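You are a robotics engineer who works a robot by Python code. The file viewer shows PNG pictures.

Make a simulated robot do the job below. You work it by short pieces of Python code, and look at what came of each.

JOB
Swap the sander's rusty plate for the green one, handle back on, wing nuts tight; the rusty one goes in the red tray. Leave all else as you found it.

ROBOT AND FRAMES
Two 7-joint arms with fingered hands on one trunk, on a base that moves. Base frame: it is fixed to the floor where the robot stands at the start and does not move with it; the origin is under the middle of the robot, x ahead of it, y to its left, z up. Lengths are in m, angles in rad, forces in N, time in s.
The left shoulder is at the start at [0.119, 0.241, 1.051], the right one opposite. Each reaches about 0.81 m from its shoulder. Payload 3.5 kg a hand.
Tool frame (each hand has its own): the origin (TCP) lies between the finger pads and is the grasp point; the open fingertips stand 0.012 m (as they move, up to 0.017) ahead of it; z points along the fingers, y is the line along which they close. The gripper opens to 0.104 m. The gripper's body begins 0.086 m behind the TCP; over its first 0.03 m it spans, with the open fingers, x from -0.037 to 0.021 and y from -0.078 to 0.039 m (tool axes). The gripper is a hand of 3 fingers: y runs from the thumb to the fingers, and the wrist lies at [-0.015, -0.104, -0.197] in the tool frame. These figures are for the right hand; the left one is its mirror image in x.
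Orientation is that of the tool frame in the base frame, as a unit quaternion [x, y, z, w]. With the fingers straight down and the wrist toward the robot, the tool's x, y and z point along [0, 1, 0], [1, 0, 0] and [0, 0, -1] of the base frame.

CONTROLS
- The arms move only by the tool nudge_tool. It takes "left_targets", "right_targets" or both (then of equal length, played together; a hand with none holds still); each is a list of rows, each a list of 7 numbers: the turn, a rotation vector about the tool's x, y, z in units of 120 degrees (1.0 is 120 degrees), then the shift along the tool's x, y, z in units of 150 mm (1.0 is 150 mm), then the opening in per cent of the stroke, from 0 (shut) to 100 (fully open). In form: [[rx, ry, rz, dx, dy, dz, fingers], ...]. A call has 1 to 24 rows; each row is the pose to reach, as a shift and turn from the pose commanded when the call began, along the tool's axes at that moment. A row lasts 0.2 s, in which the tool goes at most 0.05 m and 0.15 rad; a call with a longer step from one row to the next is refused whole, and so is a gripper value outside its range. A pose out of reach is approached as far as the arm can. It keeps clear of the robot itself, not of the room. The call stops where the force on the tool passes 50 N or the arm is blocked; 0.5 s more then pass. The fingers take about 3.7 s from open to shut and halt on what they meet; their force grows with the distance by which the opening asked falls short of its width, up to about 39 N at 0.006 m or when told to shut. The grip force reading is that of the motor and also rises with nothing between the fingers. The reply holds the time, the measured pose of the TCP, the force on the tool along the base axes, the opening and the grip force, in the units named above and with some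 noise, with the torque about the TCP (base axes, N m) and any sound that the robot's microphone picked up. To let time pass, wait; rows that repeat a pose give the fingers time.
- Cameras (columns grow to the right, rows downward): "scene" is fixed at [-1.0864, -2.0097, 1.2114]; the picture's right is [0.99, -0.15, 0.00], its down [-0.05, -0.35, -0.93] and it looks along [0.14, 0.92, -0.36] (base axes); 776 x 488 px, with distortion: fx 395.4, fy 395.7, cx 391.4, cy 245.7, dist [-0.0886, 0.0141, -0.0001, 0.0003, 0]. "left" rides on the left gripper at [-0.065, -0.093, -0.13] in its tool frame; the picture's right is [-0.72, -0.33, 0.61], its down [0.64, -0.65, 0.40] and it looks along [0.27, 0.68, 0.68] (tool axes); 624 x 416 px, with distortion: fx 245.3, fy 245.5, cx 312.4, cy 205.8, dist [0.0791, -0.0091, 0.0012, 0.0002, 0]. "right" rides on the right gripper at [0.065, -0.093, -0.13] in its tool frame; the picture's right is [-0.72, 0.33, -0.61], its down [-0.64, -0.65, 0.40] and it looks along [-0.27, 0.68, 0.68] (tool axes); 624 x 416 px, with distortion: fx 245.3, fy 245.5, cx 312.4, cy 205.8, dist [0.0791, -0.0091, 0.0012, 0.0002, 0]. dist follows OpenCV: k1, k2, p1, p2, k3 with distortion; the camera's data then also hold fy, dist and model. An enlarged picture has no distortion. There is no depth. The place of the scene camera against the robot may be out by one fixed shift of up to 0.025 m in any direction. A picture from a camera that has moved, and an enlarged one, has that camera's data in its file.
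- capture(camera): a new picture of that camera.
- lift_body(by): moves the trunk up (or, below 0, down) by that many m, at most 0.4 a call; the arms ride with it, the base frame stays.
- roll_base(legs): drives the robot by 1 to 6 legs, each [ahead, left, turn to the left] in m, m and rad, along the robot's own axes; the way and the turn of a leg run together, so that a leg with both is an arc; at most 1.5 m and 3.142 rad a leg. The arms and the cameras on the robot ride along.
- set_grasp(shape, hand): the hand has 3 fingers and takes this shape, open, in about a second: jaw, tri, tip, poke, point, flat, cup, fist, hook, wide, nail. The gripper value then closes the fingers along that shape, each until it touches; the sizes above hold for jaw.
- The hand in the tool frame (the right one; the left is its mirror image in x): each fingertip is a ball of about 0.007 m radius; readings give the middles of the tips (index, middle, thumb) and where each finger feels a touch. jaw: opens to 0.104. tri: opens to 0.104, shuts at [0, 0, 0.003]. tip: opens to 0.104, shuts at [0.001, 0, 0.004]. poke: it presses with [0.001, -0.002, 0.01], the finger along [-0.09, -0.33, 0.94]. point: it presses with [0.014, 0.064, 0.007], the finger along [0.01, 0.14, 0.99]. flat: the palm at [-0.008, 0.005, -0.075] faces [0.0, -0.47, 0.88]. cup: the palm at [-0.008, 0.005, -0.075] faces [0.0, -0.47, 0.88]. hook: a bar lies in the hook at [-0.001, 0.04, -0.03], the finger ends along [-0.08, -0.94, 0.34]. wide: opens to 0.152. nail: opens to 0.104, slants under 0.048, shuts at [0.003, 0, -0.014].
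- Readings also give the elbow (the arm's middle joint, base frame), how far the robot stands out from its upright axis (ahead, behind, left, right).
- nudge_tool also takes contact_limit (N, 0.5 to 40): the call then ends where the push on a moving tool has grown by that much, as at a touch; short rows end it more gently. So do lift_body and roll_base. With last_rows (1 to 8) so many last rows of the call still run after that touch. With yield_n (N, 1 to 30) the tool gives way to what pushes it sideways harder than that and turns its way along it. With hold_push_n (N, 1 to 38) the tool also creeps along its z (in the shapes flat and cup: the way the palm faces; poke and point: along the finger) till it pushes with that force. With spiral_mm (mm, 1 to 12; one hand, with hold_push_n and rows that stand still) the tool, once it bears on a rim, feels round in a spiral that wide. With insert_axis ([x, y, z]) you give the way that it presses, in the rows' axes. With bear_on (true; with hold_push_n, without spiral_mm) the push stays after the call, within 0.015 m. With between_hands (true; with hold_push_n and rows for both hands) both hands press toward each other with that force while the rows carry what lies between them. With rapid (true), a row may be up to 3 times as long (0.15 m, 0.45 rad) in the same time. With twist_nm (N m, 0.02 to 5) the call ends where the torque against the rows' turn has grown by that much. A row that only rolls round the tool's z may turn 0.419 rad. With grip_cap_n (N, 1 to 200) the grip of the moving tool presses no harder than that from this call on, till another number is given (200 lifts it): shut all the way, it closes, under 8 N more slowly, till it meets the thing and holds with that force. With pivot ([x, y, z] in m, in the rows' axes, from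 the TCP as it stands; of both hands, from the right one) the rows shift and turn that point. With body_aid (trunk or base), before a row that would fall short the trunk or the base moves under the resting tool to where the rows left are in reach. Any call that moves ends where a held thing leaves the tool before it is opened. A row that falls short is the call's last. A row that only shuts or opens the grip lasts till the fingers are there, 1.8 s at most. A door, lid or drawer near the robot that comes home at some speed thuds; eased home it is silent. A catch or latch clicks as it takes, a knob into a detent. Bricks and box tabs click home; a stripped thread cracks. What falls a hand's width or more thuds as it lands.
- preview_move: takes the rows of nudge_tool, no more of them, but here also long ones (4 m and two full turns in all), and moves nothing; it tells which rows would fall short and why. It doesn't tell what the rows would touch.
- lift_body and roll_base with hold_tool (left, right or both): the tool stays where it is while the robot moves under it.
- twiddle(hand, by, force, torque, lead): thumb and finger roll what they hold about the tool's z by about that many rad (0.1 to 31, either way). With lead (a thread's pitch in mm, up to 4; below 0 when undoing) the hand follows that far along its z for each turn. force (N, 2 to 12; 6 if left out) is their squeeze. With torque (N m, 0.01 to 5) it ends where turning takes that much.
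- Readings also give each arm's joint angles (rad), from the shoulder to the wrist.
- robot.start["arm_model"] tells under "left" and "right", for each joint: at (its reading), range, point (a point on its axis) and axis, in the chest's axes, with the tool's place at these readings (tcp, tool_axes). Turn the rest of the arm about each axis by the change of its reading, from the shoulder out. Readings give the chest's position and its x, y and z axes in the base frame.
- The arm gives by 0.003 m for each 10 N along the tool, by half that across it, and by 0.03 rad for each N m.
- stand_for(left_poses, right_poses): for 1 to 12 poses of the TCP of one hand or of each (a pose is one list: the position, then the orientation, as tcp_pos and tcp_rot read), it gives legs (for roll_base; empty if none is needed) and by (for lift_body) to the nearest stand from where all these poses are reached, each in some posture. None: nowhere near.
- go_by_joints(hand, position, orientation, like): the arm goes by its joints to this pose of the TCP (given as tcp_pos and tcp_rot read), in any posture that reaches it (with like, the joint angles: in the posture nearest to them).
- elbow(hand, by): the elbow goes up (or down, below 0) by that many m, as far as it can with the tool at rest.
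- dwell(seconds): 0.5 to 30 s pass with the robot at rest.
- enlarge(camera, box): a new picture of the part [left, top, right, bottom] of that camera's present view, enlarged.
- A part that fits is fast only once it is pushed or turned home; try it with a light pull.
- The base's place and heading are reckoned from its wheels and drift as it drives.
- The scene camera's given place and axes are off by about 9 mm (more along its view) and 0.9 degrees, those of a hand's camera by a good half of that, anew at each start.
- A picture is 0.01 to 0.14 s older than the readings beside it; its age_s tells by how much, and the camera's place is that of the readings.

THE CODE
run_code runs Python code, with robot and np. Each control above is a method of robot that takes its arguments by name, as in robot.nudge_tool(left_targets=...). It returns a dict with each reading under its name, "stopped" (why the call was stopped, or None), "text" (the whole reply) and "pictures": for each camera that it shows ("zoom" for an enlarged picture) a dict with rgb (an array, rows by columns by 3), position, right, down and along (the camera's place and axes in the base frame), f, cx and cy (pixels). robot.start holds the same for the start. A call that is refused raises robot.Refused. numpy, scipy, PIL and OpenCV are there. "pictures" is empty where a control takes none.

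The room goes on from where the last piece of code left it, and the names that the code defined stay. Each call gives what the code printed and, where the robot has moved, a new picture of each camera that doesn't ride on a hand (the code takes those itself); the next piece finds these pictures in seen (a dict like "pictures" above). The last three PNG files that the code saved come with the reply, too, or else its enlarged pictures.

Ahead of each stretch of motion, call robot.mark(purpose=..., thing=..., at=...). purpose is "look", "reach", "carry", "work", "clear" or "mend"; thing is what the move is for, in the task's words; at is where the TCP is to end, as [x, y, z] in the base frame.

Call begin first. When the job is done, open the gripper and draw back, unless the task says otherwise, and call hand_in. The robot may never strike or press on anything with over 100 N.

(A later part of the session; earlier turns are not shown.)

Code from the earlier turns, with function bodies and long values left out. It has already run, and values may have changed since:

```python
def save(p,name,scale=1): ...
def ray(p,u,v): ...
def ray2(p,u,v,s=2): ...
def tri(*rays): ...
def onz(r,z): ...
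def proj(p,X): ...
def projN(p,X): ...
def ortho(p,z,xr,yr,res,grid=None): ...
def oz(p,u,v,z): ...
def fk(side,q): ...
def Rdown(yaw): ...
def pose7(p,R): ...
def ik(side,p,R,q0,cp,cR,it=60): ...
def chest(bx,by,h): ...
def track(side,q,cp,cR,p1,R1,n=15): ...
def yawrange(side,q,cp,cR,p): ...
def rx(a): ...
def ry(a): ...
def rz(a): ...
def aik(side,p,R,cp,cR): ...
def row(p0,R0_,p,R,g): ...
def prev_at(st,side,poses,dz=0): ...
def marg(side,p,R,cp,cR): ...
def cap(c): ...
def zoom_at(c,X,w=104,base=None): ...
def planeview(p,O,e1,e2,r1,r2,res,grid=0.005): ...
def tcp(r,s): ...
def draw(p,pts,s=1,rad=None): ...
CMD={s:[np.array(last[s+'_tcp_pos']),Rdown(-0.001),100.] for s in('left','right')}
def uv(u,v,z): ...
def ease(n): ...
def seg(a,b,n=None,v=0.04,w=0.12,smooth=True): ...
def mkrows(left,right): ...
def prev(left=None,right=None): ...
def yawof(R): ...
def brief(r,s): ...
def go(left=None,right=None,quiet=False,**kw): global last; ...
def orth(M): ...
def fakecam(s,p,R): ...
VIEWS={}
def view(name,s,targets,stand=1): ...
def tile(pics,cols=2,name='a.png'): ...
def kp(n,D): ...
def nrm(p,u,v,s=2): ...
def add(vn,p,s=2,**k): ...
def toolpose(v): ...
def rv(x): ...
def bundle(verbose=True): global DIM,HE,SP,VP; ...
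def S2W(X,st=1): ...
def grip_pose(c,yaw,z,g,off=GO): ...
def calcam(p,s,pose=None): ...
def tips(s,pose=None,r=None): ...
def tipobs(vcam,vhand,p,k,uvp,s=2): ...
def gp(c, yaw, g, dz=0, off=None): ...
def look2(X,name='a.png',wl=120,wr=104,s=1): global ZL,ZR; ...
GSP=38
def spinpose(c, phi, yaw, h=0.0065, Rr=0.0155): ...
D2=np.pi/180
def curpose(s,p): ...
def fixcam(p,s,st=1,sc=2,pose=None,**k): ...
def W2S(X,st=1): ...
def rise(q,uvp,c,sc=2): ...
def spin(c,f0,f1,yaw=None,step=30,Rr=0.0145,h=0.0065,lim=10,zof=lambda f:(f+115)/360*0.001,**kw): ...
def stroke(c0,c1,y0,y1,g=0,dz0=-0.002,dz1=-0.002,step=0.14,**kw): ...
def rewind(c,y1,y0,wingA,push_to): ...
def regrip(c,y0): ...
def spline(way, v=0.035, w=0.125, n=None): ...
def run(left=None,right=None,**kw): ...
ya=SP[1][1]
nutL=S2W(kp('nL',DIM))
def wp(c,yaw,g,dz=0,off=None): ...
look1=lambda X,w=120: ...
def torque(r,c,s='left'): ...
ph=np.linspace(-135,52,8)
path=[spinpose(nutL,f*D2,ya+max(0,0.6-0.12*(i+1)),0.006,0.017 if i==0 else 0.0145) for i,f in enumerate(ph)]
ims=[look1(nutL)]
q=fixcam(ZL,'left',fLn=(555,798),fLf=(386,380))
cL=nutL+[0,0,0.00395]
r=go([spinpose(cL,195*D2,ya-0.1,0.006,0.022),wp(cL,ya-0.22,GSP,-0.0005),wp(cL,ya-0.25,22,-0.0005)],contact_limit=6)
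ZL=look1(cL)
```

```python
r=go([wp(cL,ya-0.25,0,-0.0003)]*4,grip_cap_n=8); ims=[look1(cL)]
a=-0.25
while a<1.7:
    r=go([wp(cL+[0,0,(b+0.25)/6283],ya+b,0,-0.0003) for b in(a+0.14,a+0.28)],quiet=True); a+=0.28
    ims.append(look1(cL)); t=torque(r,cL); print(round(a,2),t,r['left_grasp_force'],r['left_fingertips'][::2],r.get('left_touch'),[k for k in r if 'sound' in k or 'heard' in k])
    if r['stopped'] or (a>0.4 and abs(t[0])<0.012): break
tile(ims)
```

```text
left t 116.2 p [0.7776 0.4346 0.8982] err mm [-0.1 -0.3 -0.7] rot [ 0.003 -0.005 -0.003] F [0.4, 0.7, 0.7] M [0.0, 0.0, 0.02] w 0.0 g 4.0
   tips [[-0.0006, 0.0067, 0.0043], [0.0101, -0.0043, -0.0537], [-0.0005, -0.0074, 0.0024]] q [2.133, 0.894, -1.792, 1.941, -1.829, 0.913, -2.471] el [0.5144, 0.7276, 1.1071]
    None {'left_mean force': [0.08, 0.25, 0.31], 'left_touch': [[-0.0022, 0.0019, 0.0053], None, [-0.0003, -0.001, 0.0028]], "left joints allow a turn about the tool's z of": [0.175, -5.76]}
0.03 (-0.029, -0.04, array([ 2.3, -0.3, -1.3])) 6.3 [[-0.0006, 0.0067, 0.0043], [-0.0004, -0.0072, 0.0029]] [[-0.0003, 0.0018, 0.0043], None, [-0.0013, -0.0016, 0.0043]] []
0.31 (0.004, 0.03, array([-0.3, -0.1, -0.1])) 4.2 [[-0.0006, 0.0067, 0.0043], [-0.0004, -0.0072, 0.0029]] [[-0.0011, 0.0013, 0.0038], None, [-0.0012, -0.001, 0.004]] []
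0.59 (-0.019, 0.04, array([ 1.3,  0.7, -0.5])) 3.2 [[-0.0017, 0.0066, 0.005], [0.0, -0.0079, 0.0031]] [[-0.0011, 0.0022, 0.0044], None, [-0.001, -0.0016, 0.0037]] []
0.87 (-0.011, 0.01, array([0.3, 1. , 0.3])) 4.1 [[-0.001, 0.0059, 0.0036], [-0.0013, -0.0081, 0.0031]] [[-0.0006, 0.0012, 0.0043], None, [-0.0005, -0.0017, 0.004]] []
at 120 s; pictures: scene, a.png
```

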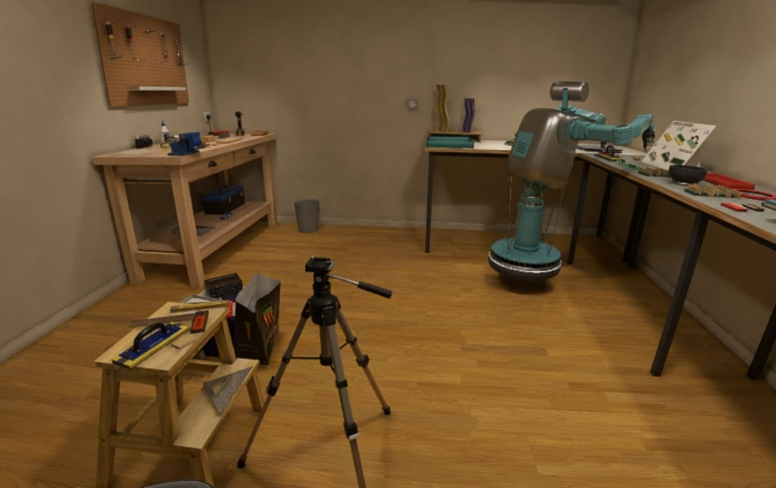

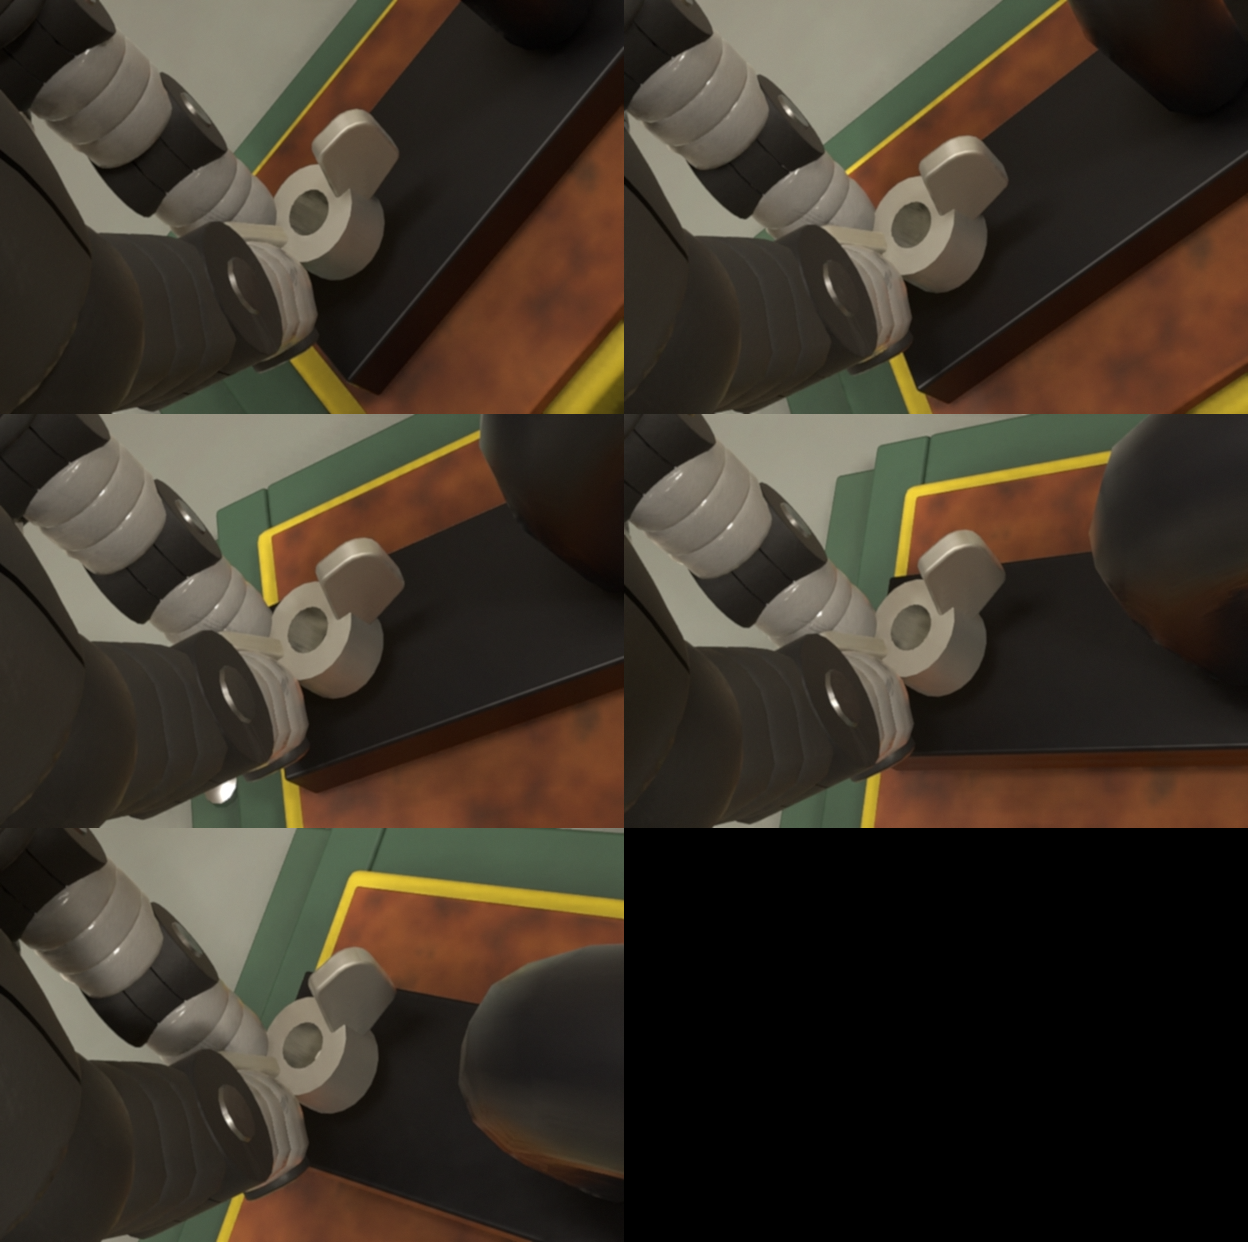

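```python
ZB=0.8485
PL=S2W([0.0,0.195,0]); PL[2]=ZB+0.00828
robot.mark(purpose='carry',thing='left wing nut',at=list(map(float,wp(PL,ya+0.6,0)[0])))
ims=[]
r=go([wp(cL,ya+0.95,0,0.002)]*2); ims.append(look1(cL))
if r['left_force'][2]>-1.8:
    r=go([wp(cL,ya+0.95,0,0.007)]); ims.append(look1(cL+[0,0,0.007]))
tile(ims)
```

```text
left t 120.5 p [0.7648 0.4332 0.9004] err mm [ 0.2 -0.1 -0.8] rot [ 0.    -0.003  0.004] F [0.1, 0.8, 0.8] M [0.02, -0.04, -0.01] w 0.0 g 3.6
   tips [[-0.001, 0.0059, 0.0036], [0.0086, -0.005, -0.0552], [-0.0003, -0.0077, 0.0034]] q [2.173, 0.511, -1.813, 1.904, -1.963, 1.733, -1.107] el [0.575, 0.6328, 1.1298]
    None {'left_touch': [[-0.0009, 0.0005, 0.0043], None, [-0.0011, -0.002, 0.0042]], "left joints allow a turn about the tool's z of": [1.396, -4.538]}
left t 121.0 p [0.7648 0.4349 0.9053] err mm [ 0.2  1.6 -0.9] rot [ 0.001 -0.007 -0.001] F [0.5, -0.7, 0.2] M [0.01, -0.02, -0.02] w 0.0 g 3.7
   tips [[-0.001, 0.0059, 0.0036], [0.0086, -0.005, -0.0552], [-0.0003, -0.0077, 0.0034]] q [2.18, 0.511, -1.808, 1.902, -1.958, 1.737, -1.112] el [0.5749, 0.6325, 1.1309]
    None {'left_touch': [[-0.0013, 0.0016, 0.0043], None, [-0.0007, -0.003, 0.0039]], "left joints allow a turn about the tool's z of": [1.396, -4.538]}
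at 121 s; pictures: scene, a.png
```

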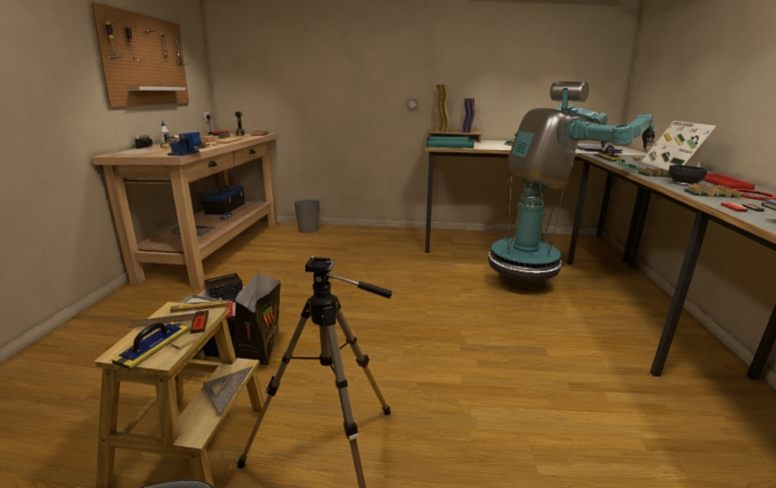

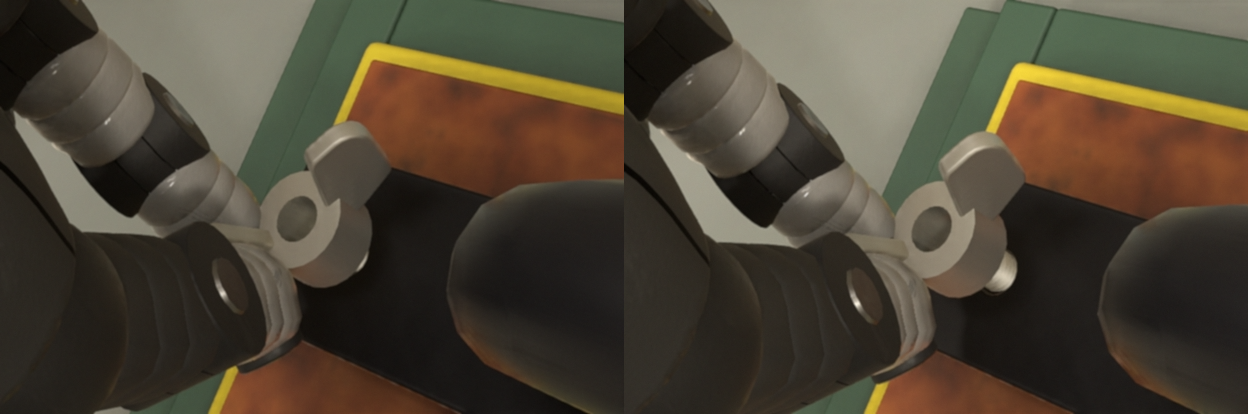

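```python
PL=S2W([0.015,0.195,0]); PL[2]=ZB+0.00828
way=[CMD['left'],wp(S2W([0.008,0.16,0.025]),ya+0.85,0),wp(PL,ya+0.8,0,0.02),wp(PL,ya+0.8,0,0.004)]
r=run(spline(way,v=0.02)); ims=[look1(PL)]
if not r['stopped']:
    r=go([wp(PL,ya+0.8,0,0.002),wp(PL,ya+0.8,0,0.0)],contact_limit=2); ims.append(look1(PL))
tile(ims); save(zoom_at('scene',PL,50),'b.png')
```

```text
left t 122.8 p [0.8055 0.5254 0.8675] err mm [-0.   0.4 -0.5] rot [-0.001 -0.005 -0.002] F [0.7, -0.9, -0.4] M [-0.01, -0.01, 0.05] w 0.0 g 4.2
   tips [[-0.001, 0.0059, 0.0036], [0.0086, -0.005, -0.0552], [-0.0003, -0.0077, 0.0034]] q [2.115, 0.787, -1.881, 1.88, -2.145, 1.454, -1.442] el [0.5367, 0.7039, 1.1]
    None {'left_touch': [[-0.0006, 0.0008, 0.005], None, [-0.0007, -0.0022, 0.004]], "left joints allow a turn about the tool's z of": [1.047, -2.269]}
left t 123.5 p [0.8051 0.5257 0.8634] err mm [-0.4  0.7 -0.6] rot [ 0.001 -0.006 -0.002] F [0.2, -0.3, 0.0] M [0.0, 0.06, 0.0] w 0.0 g 3.8
   tips [[-0.001, 0.0059, 0.0036], [0.0086, -0.005, -0.0552], [-0.0003, -0.0077, 0.0034]] q [2.108, 0.787, -1.883, 1.88, -2.154, 1.449, -1.435] el [0.538, 0.7033, 1.1002]
    None {'left_touch': [[-0.0012, 0.002, 0.0038], None, [-0.0005, -0.0016, 0.0036]], "left joints allow a turn about the tool's z of": [1.047, -2.269]}
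at 124 s; pictures: scene, a.png, b.png
```

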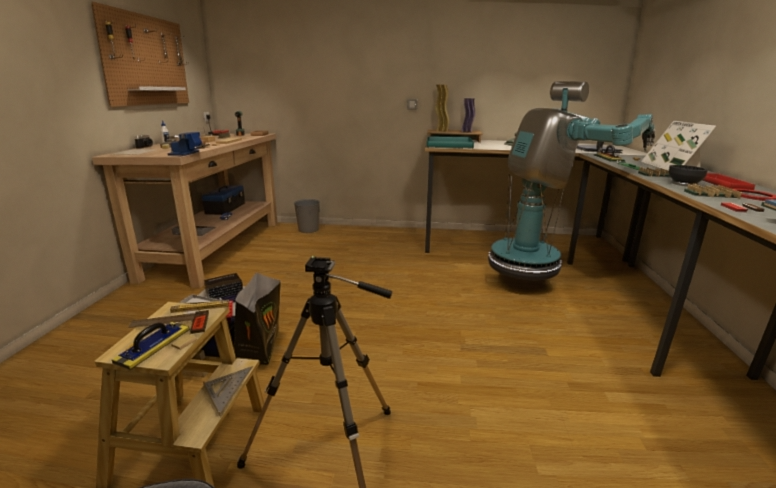

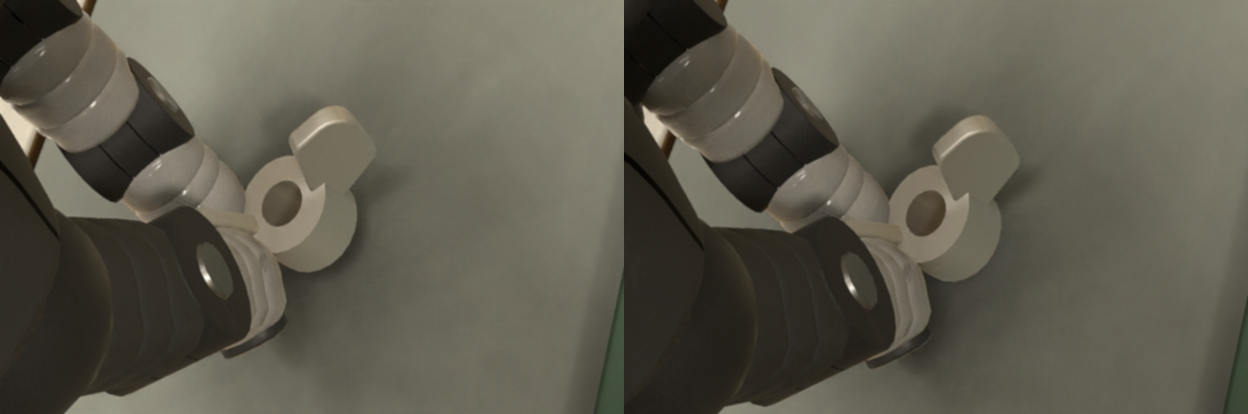

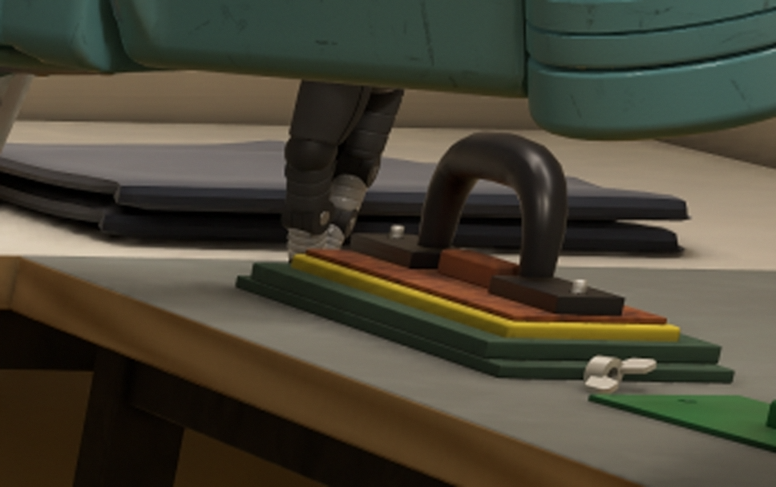

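```python
ims=[]
for dz in(-0.001,-0.002,-0.003):
    r=go([wp(PL,ya+0.8,0,dz)]*3); ims.append(look1(PL))
    if r['left_mean force'][2]>0.45: break
tile(ims)
```

```text
left t 124.2 p [0.805  0.5257 0.8629] err mm [-0.5  0.7 -0.1] rot [ 0.001 -0.006 -0.002] F [-0.1, 0.5, 0.8] M [0.01, 0.01, 0.02] w 0.0 g 3.3
   tips [[-0.001, 0.0059, 0.0036], [0.0086, -0.005, -0.0552], [-0.0003, -0.0077, 0.0034]] q [2.107, 0.785, -1.885, 1.88, -2.155, 1.449, -1.435] el [0.538, 0.7033, 1.1002]
    None {'left_mean force': [0.0, 0.31, 1.25], 'left_touch': [[-0.0009, 0.0009, 0.0036], None, [-0.0004, -0.0017, 0.0045]], "left joints allow a turn about the tool's z of": [1.047, -2.269]}
at 124 s; pictures: scene, a.png
```

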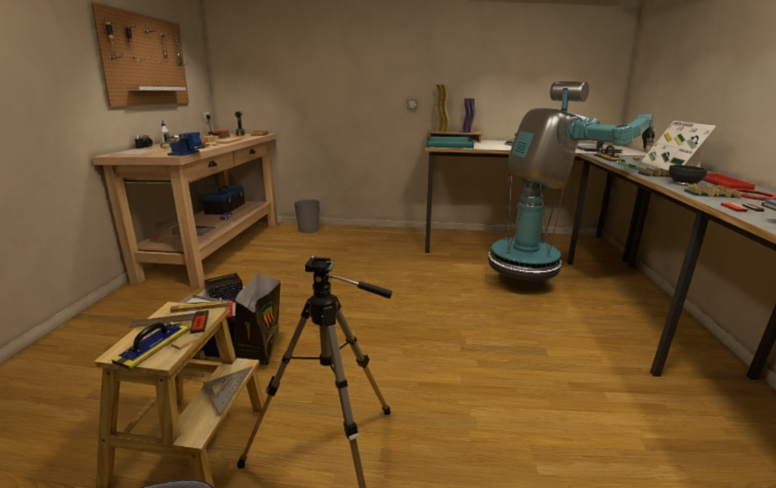

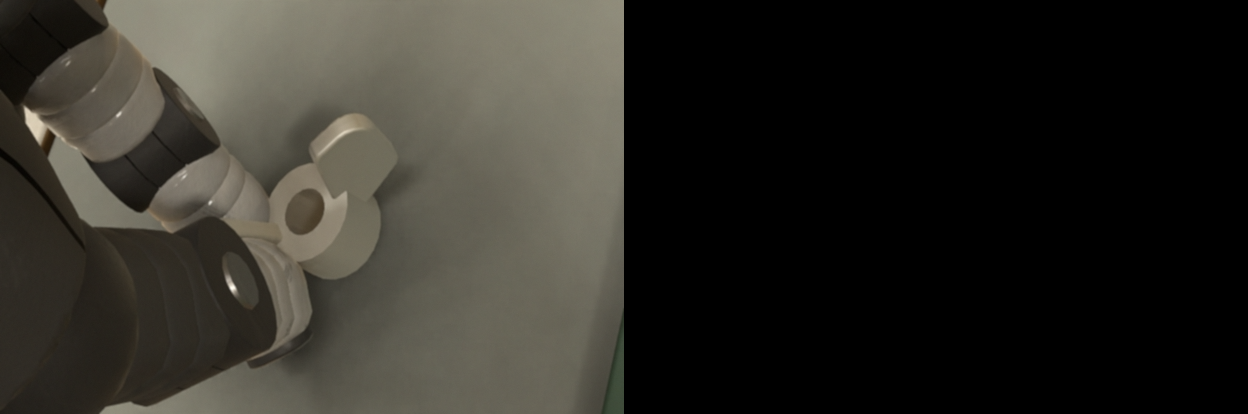

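```python
robot.mark(purpose='clear',thing='left wing nut',at=list(map(float,wp(PL,ya+0.8,0,0.03)[0])))
r=go([wp(PL,ya+0.8,22,-0.0005)]*2); NUTL_REF=view('LN','left',[(PL,120)])[0]
HC=S2W([0,0,0.0164+0.038])
robot.mark(purpose='reach',thing='handle',at=list(map(float,HC)))
way=[CMD['left'],wp(PL,ya+0.75,40,0.035),[S2W([0,0.11,0.095]),Rdown(ya+0.3),80],[S2W([0,0,0.095]),Rdown(ya),100]]
r=run(spline(way))
last=robot.set_grasp(shape='jaw',hand='left'); CMD['left'][2]=100; brief(last,'left')
P=view('L7','left',[(S2W([0,-0.09,0.008]),150),(S2W([0,0.09,0.008]),150)]); save(P[0],'a.png',2); save(P[1],'b.png',2); tile([NUTL_REF,VIEWS['L7']['full']],2,'c.png')
```

```text
left t 126.1 p [0.8055 0.5257 0.8638] err mm [-0.   0.7  0.3] rot [-0.002 -0.004 -0.004] F [-0.1, 0.3, 0.8] M [-0.01, 0.01, 0.0] w 0.0248 g 0.0
   tips [[0.0002, 0.0186, 0.0039], [0.009, -0.0038, -0.0473], [-0.0001, -0.0216, 0.0028]] q [2.107, 0.785, -1.885, 1.88, -2.154, 1.447, -1.435] el [0.5375, 0.7041, 1.1025]
    None {'left_touch': [None, None, [-0.0044, -0.0252, 0.0125]], "left joints allow a turn about the tool's z of": [1.047, -2.269]}
left t 128.6 p [0.7461 0.332  0.9673] err mm [-1.3  1.4  0.7] rot [-0.003  0.    -0.002] F [-0.2, 0.0, 0.9] M [-0.02, 0.0, -0.01] w 0.0909 g 0.0
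   tips [[-0.0008, 0.059, 0.0023], [0.009, -0.0038, -0.0473], [0.001, -0.0591, 0.0011]] q [2.255, 0.536, -1.67, 1.904, -1.799, 1.281, -1.96] el [0.5613, 0.6382, 1.1578]
    None {"left joints allow a turn about the tool's z of": [0.698, -2.269]}
left t 129.5 p [0.7461 0.3321 0.9672] err mm [-1.3  1.5  0.6] rot [-0.004  0.002 -0.   ] F [-0.2, -0.4, -0.4] M [0.0, 0.0, 0.02] w 0.0929 g 0.0
   tips [[-0.006, 0.0571, 0.0027], [0.0102, 0.0537, 0.0041], [-0.0005, -0.0589, 0.001]] q [2.255, 0.538, -1.67, 1.904, -1.799, 1.281, -1.958] el [0.5637, 0.6407, 1.156]
at 130 s; pictures: scene, a.png, b.png, c.png
```

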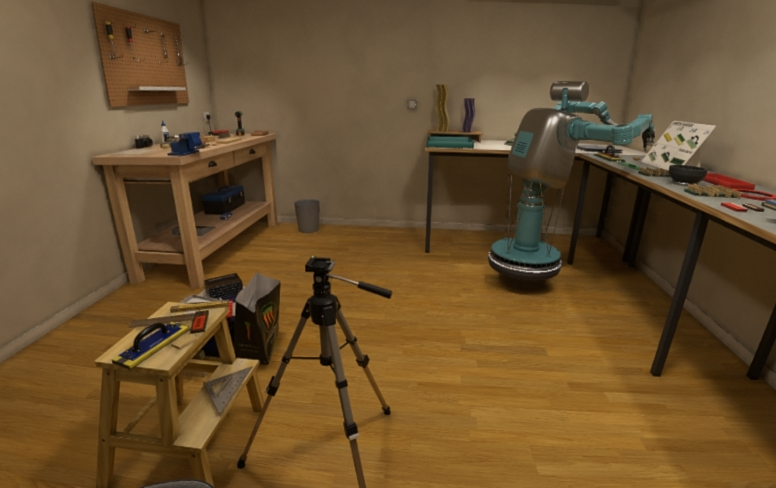

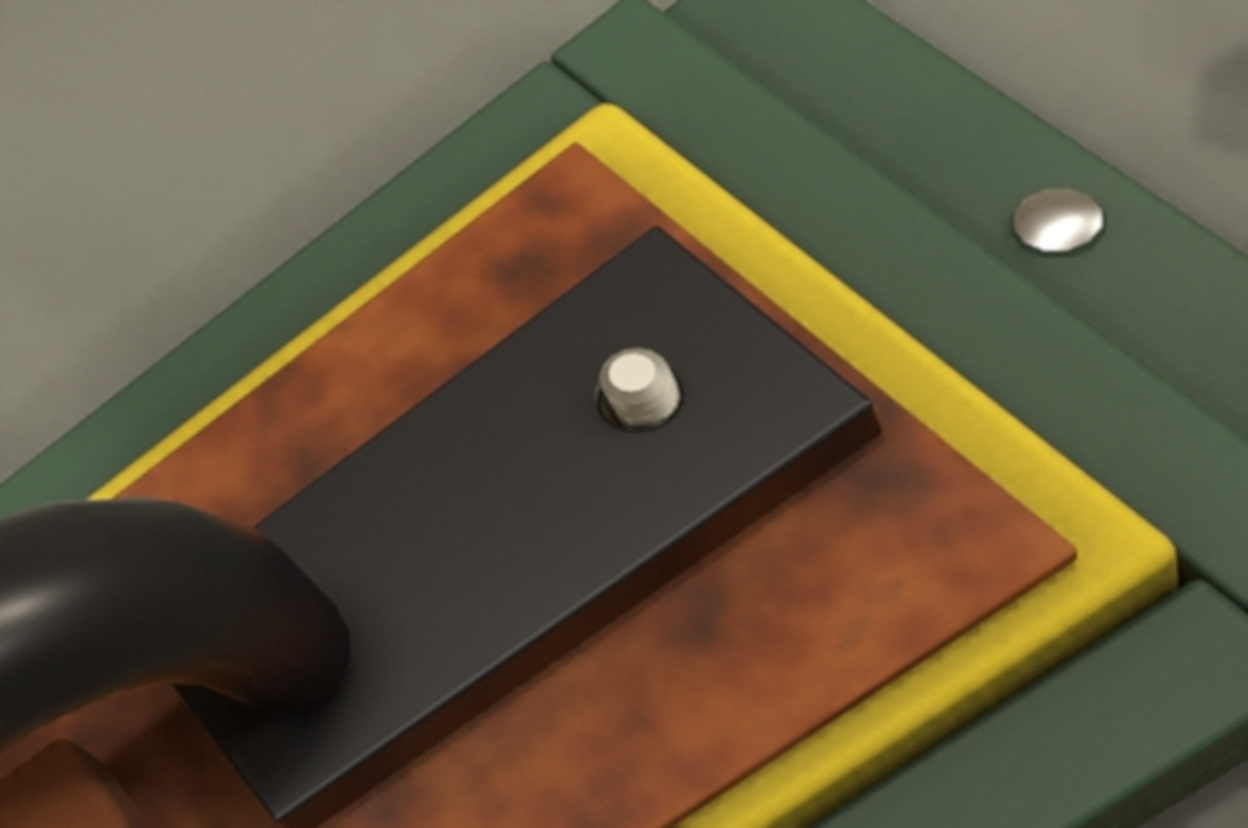

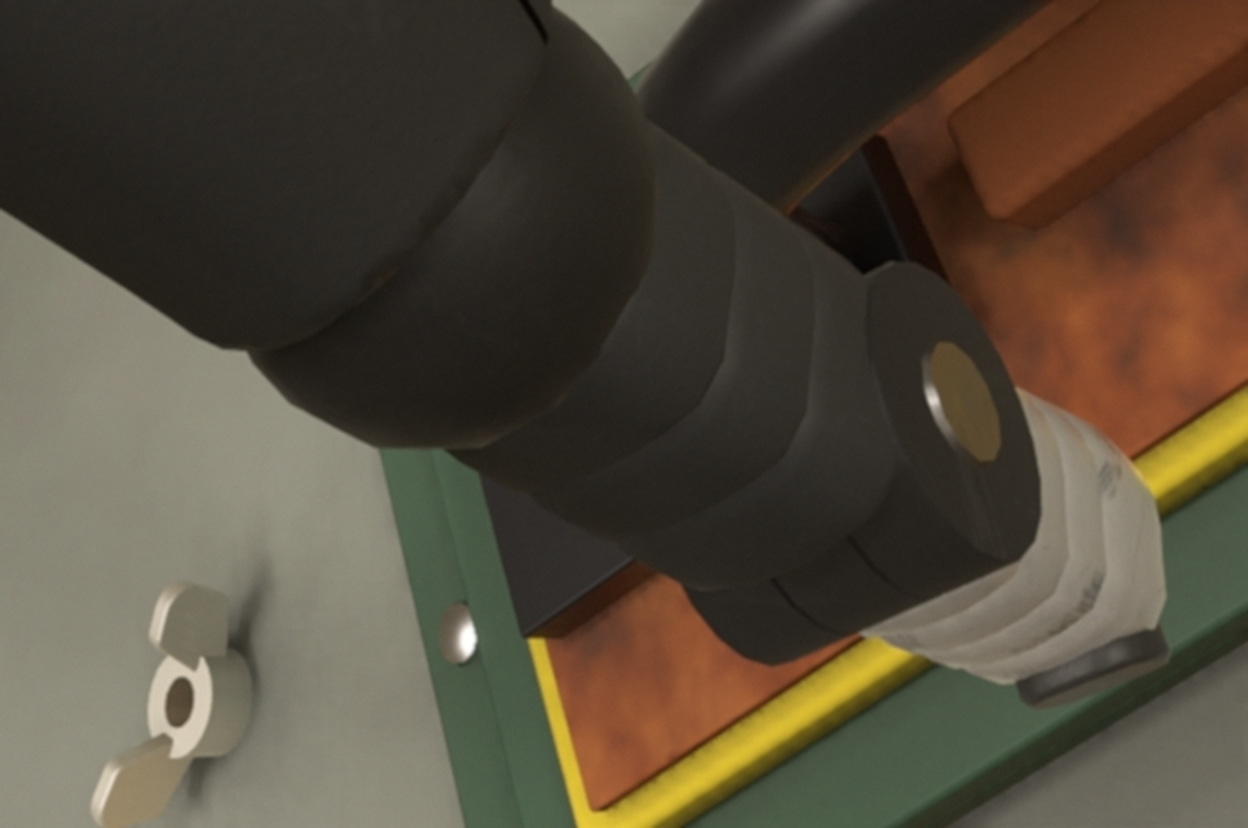

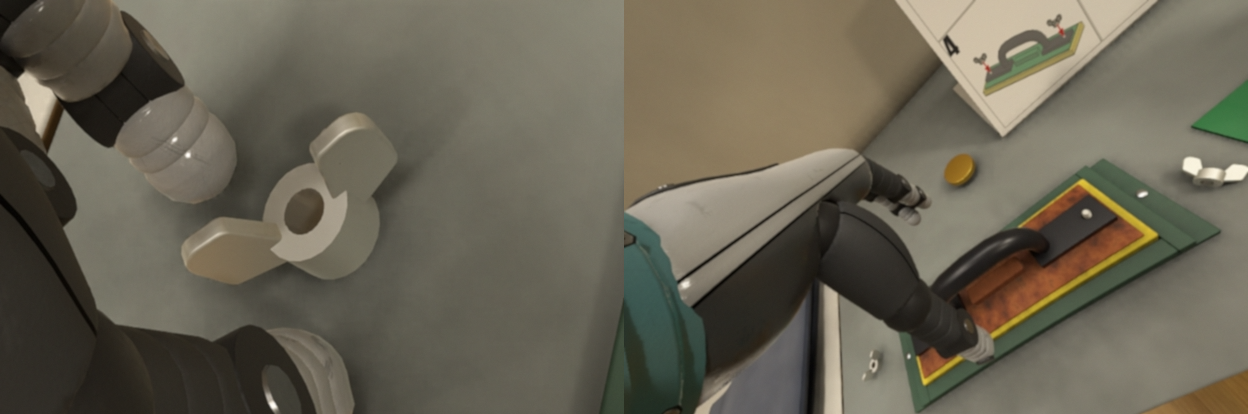

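```python
add('L7',P[0],sR=(1058,220)); add('L7',P[1],sL=(458,633))
q=calcam(P[1],'left'); print(oz(q,180,701,0.8575),PL)
HOFF=np.array([0.0015,0.0,0.0036])
HC=S2W([0,0,0.0164+0.0375])
def hp(c,yaw,g,dz=0): return gp(c,yaw,g,dz,HOFF)
r=go(seg(CMD['left'],hp(HC,ya,34),10,smooth=False),contact_limit=6)
i0=look1(HC,160)
r=go([hp(HC,ya,0)]*4,grip_cap_n=14)
P=view('L8','left',[(S2W([0,-0.09,0.008]),150),(S2W([0,0.09,0.008]),150)]); save(P[0],'a.png',2); save(P[1],'b.png',2); tile([i0,look1(HC,160),VIEWS['L8']['full'],zoom_at('right',HC)],2,'c.png')
```

```text
[0.8123 0.5158 0.8575] [0.8119 0.5152 0.8568]
left t 134.1 p [0.7465 0.3292 0.9285] err mm [-0.4  0.  -0.6] rot [ 0.004  0.004 -0.002] F [0.1, 0.4, -0.5] M [0.02, -0.02, 0.03] w 0.037 g 0.1
   tips [[-0.0061, 0.0248, 0.0039], [0.0106, 0.0265, 0.0031], [0.0003, -0.0263, 0.003]] q [2.189, 0.546, -1.721, 1.99, -1.97, 1.239, -1.843] el [0.5683, 0.64, 1.1391]
    None {"left joints allow a turn about the tool's z of": [0.698, -5.411]}
left t 136.1 p [0.7465 0.3292 0.9284] err mm [-0.4  0.  -0.7] rot [ 0.004  0.004 -0.002] F [-0.1, 0.2, -0.6] M [-0.01, 0.01, 0.01] w 0.0162 g 14.1
   tips [[-0.0063, 0.0145, 0.0038], [0.0105, 0.0144, 0.0043], [0.0002, -0.0154, 0.0027]] q [2.189, 0.546, -1.721, 1.99, -1.97, 1.239, -1.843] el [0.5683, 0.64, 1.1391]
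    None {'left_mean force': [-0.01, 0.02, 0.15], 'left_touch': [[-0.0059, 0.0103, 0.0027], [0.0103, 0.0098, 0.003], [-0.0001, -0.0112, 0.0017]], "left joints allow a turn about the tool's z of": [0.698, -5.411]}
at 136 s; pictures: scene, a.png, b.png, c.png
```

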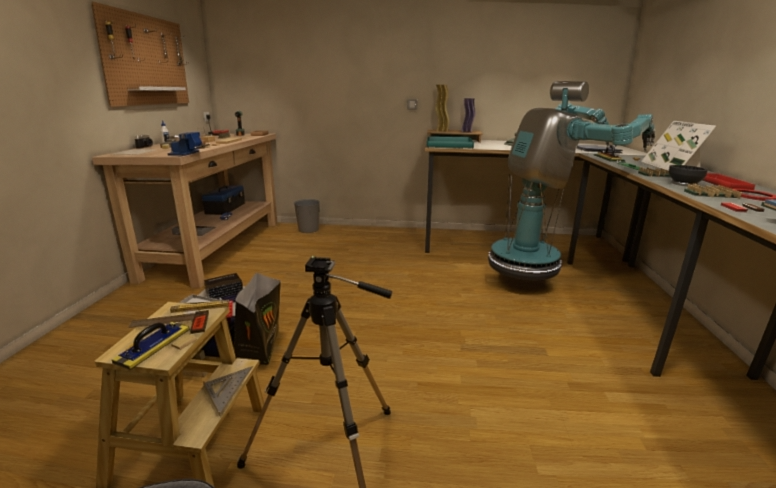

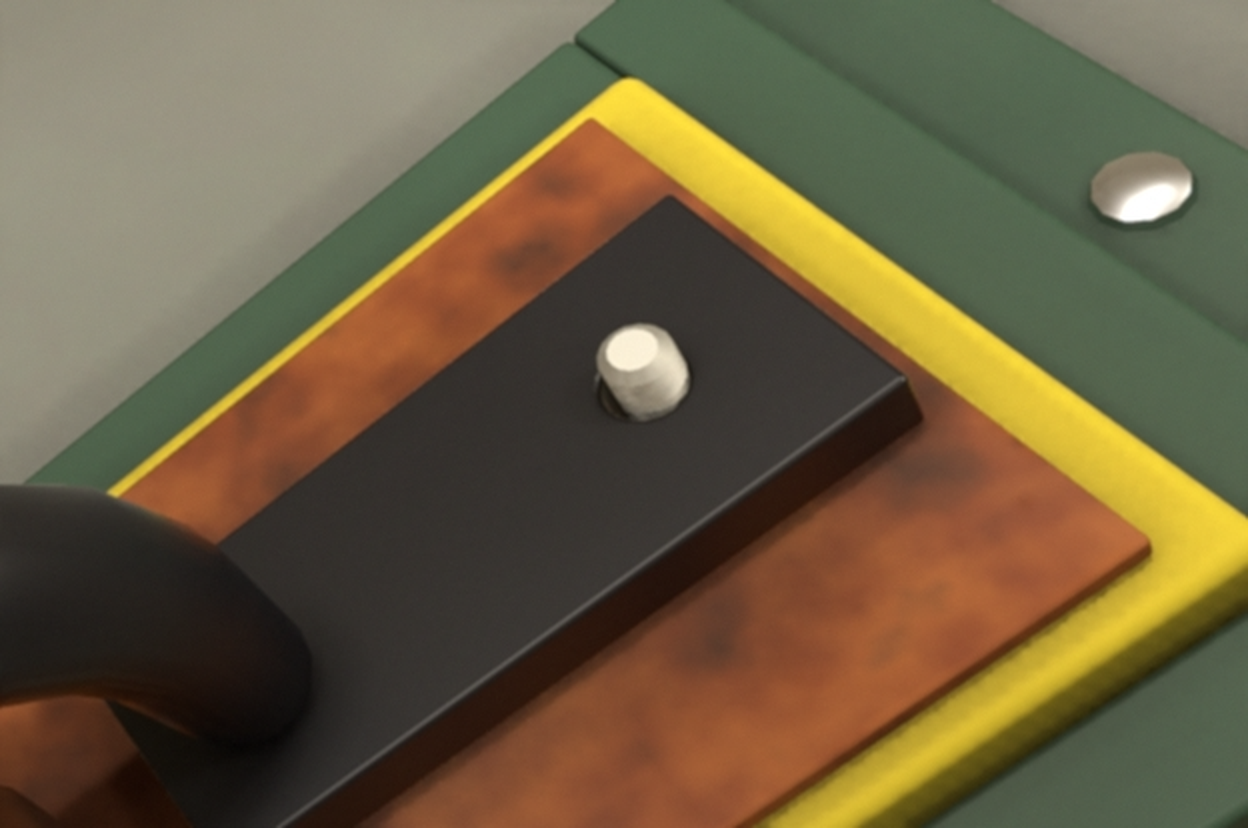

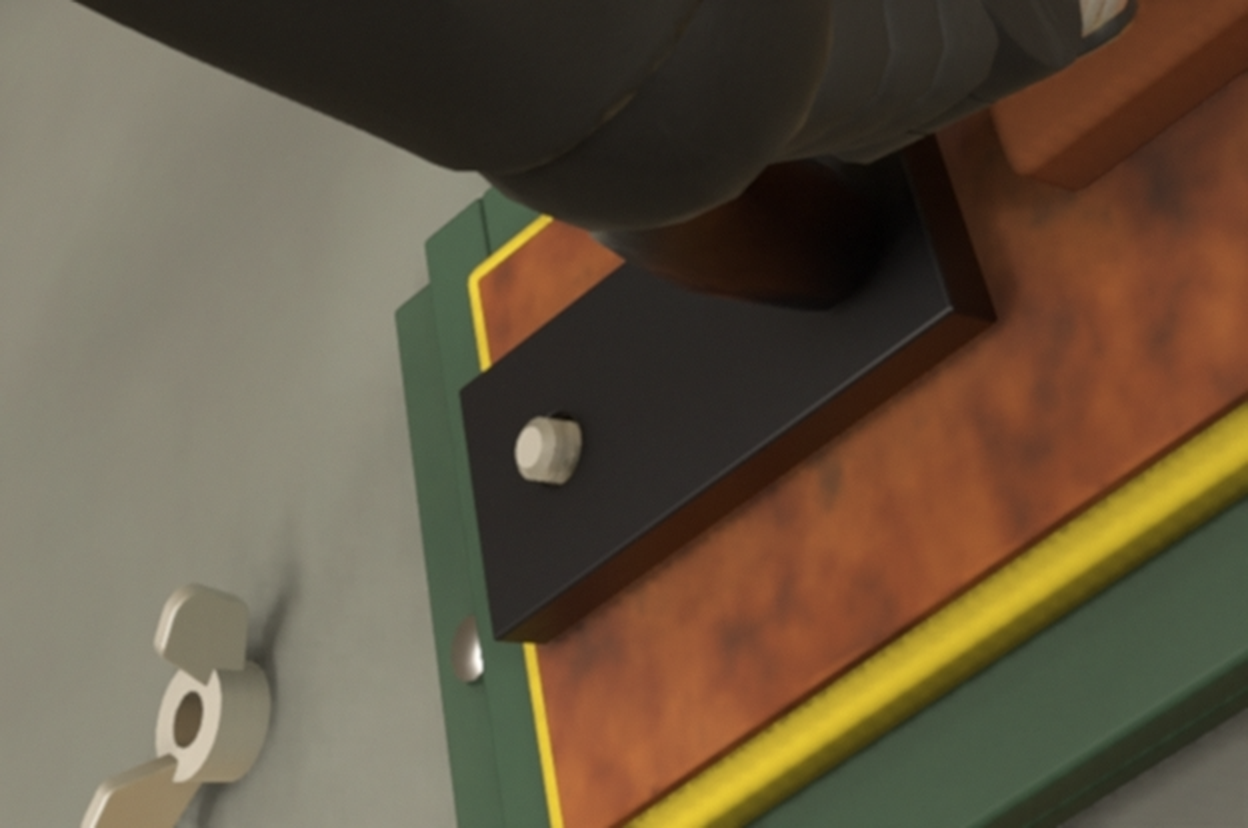

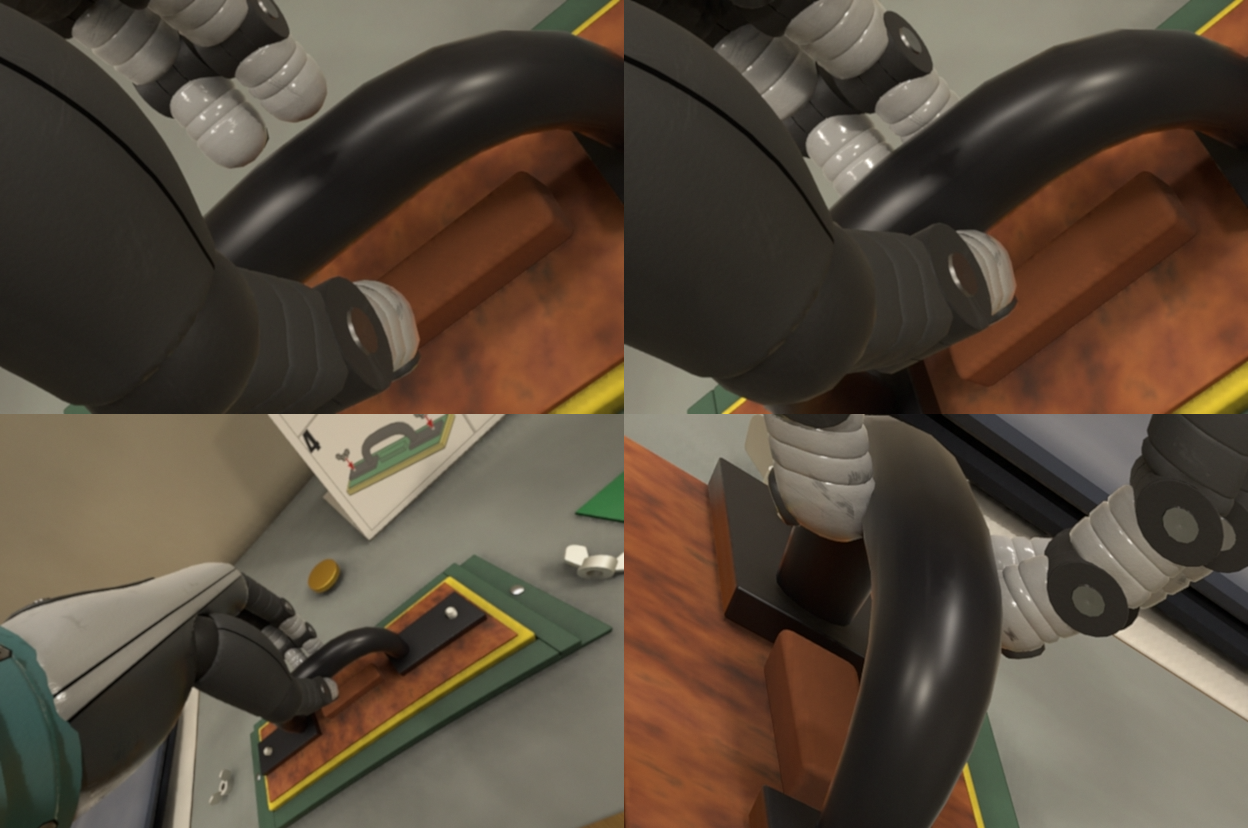

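```python
add('L8',P[0],sR=(1141,187)); add('L8',P[1],jLf=(395,314),wLf=(426,243))
HREF=dict(pics=P,studR=(631,348),studL=(528,448),fRn=(903,377),fRf=(669,195),fLn=(495,637),fLf=(459,392),fLin=(950,308))
HPARK=S2W([-0.04,0.25,0.12])
robot.mark(purpose='carry',thing='handle',at=list(map(float,HPARK)))
r=go([hp(HC,ya,0,d) for d in(0.003,0.008,0.014,0.022)],contact_limit=8)
P=view('L9','left',[(S2W([0,-0.09,0.02]),150),(S2W([0,0.09,0.02]),150)]); tile(P)
```

```text
left t 137.4 p [0.7462 0.3301 0.9499] err mm [-0.7  0.9 -1.2] rot [ 0.003 -0.005 -0.   ] F [0.4, 0.3, -1.4] M [0.04, -0.03, -0.02] w 0.0162 g 13.7
   tips [[-0.0063, 0.0145, 0.0038], [0.0105, 0.0144, 0.0043], [0.0002, -0.0154, 0.0027]] q [2.224, 0.548, -1.691, 1.976, -1.923, 1.26, -1.874] el [0.5614, 0.6463, 1.1453]
    None {'left_touch': [[-0.0065, 0.0096, 0.0033], [0.011, 0.0107, 0.0039], [-0.0001, -0.0111, 0.0023]], "left joints allow a turn about the tool's z of": [0.698, -2.618]}
at 137 s; pictures: scene, a.png
```

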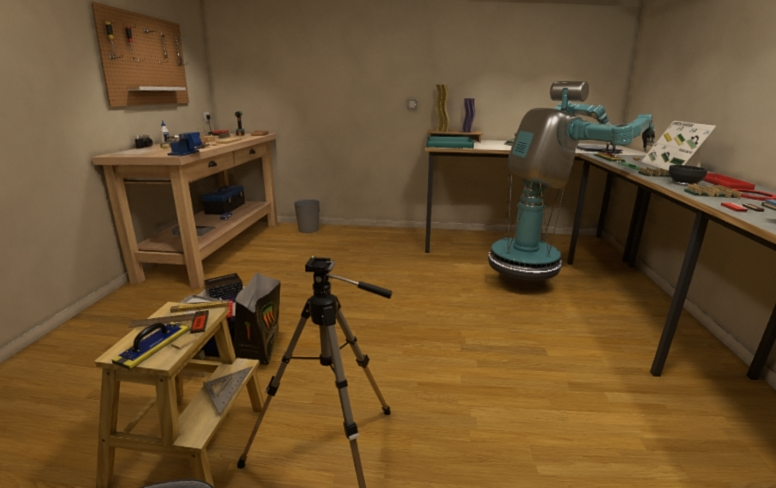

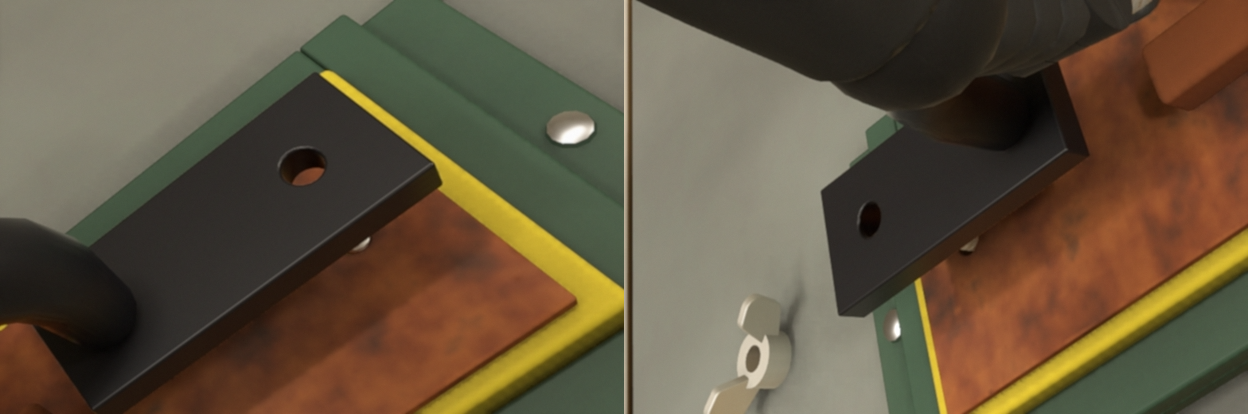

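```python
ROFF=np.array([-0.0015,0.0,0.0036]); RT=0.09
def rp(c,yaw,g,dz=0):
    R=Rdown(yaw)@rx(np.array(-RT)); return [np.array(c)+[0,0,dz]-R@ROFF,R,g]
RC=S2W([0,0,0.0085])
robot.mark(purpose='reach',thing='rusty plate',at=list(map(float,rp(RC,ya,0)[0])))
pl=spline([CMD['left'],hp(S2W([-0.005,0.04,0.10]),ya,0),hp(HPARK,ya+0.1,0)],v=0.03)
pr=spline([CMD['right'],rp(S2W([0,-0.12,0.095]),ya+0.25,34),rp(RC,ya,32,0.055)],v=0.03,w=0.1)
print(len(pl),len(pr)); prev(pl,pr)
r=go(pl,pr)
Q=view('R4','right',[(S2W([0,-0.105,0.0]),150),(S2W([0,0.105,0.0]),150),(RC,130)]); P=view('L10','left',[(S2W([0,0.08,0]),170)])
save(Q[0],'a.png',2); save(Q[1],'b.png',2); tile([Q[2],P[0],VIEWS['R4']['full'],VIEWS['L10']['full']],2,'c.png')
```

```text
10 15
every row is in reach
left fingertips at the last pose, as now bent (base frame): [[0.786, 0.573, 0.992], [0.789, 0.59, 0.992], [0.757, 0.584, 0.991]]
right fingertips at the last pose, as now bent (base frame): [[0.779, 0.332, 0.934], [0.775, 0.316, 0.934], [0.723, 0.342, 0.93]]
left t 140.8 p [0.7713 0.5797 0.9938] err mm [-1.1 -1.3 -1.4] rot [ 0.002 -0.003 -0.004] F [-0.8, 0.6, -1.1] M [-0.01, 0.05, 0.01] w 0.0162 g 13.9
   tips [[-0.0063, 0.0145, 0.0038], [0.0105, 0.0144, 0.0043], [0.0002, -0.0154, 0.0027]] q [2.297, 1.162, -1.669, 1.88, -1.696, 1.218, -2.538] el [0.4464, 0.7743, 1.1142]
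    None {'left_touch': [[-0.0055, 0.0099, 0.003], [0.0107, 0.0107, 0.0035], [0.0005, -0.0108, 0.0023]], "left joints allow a turn about the tool's z of": [0.175, -2.618]}
right t 140.8 p [0.7505 0.3349 0.9344] err mm [ 3.   2.8 -4.3] rot [-0.005  0.006 -0.011] F [0.1, -0.7, 0.7] M [-0.01, 0.0, -0.01] w 0.0342 g 0.1
   tips [[0.0064, 0.0244, 0.0039], [-0.0114, 0.0237, 0.0039], [0.0, -0.0244, 0.0027]] q [2.084, -0.058, -1.585, 1.51, -2.051, 1.74, -1.367] el [0.6029, 0.076, 1.1191]
    None {"right joints allow a turn about the tool's z of": [0.873, -1.396]}
at 141 s; pictures: scene, a.png, b.png, c.png
```

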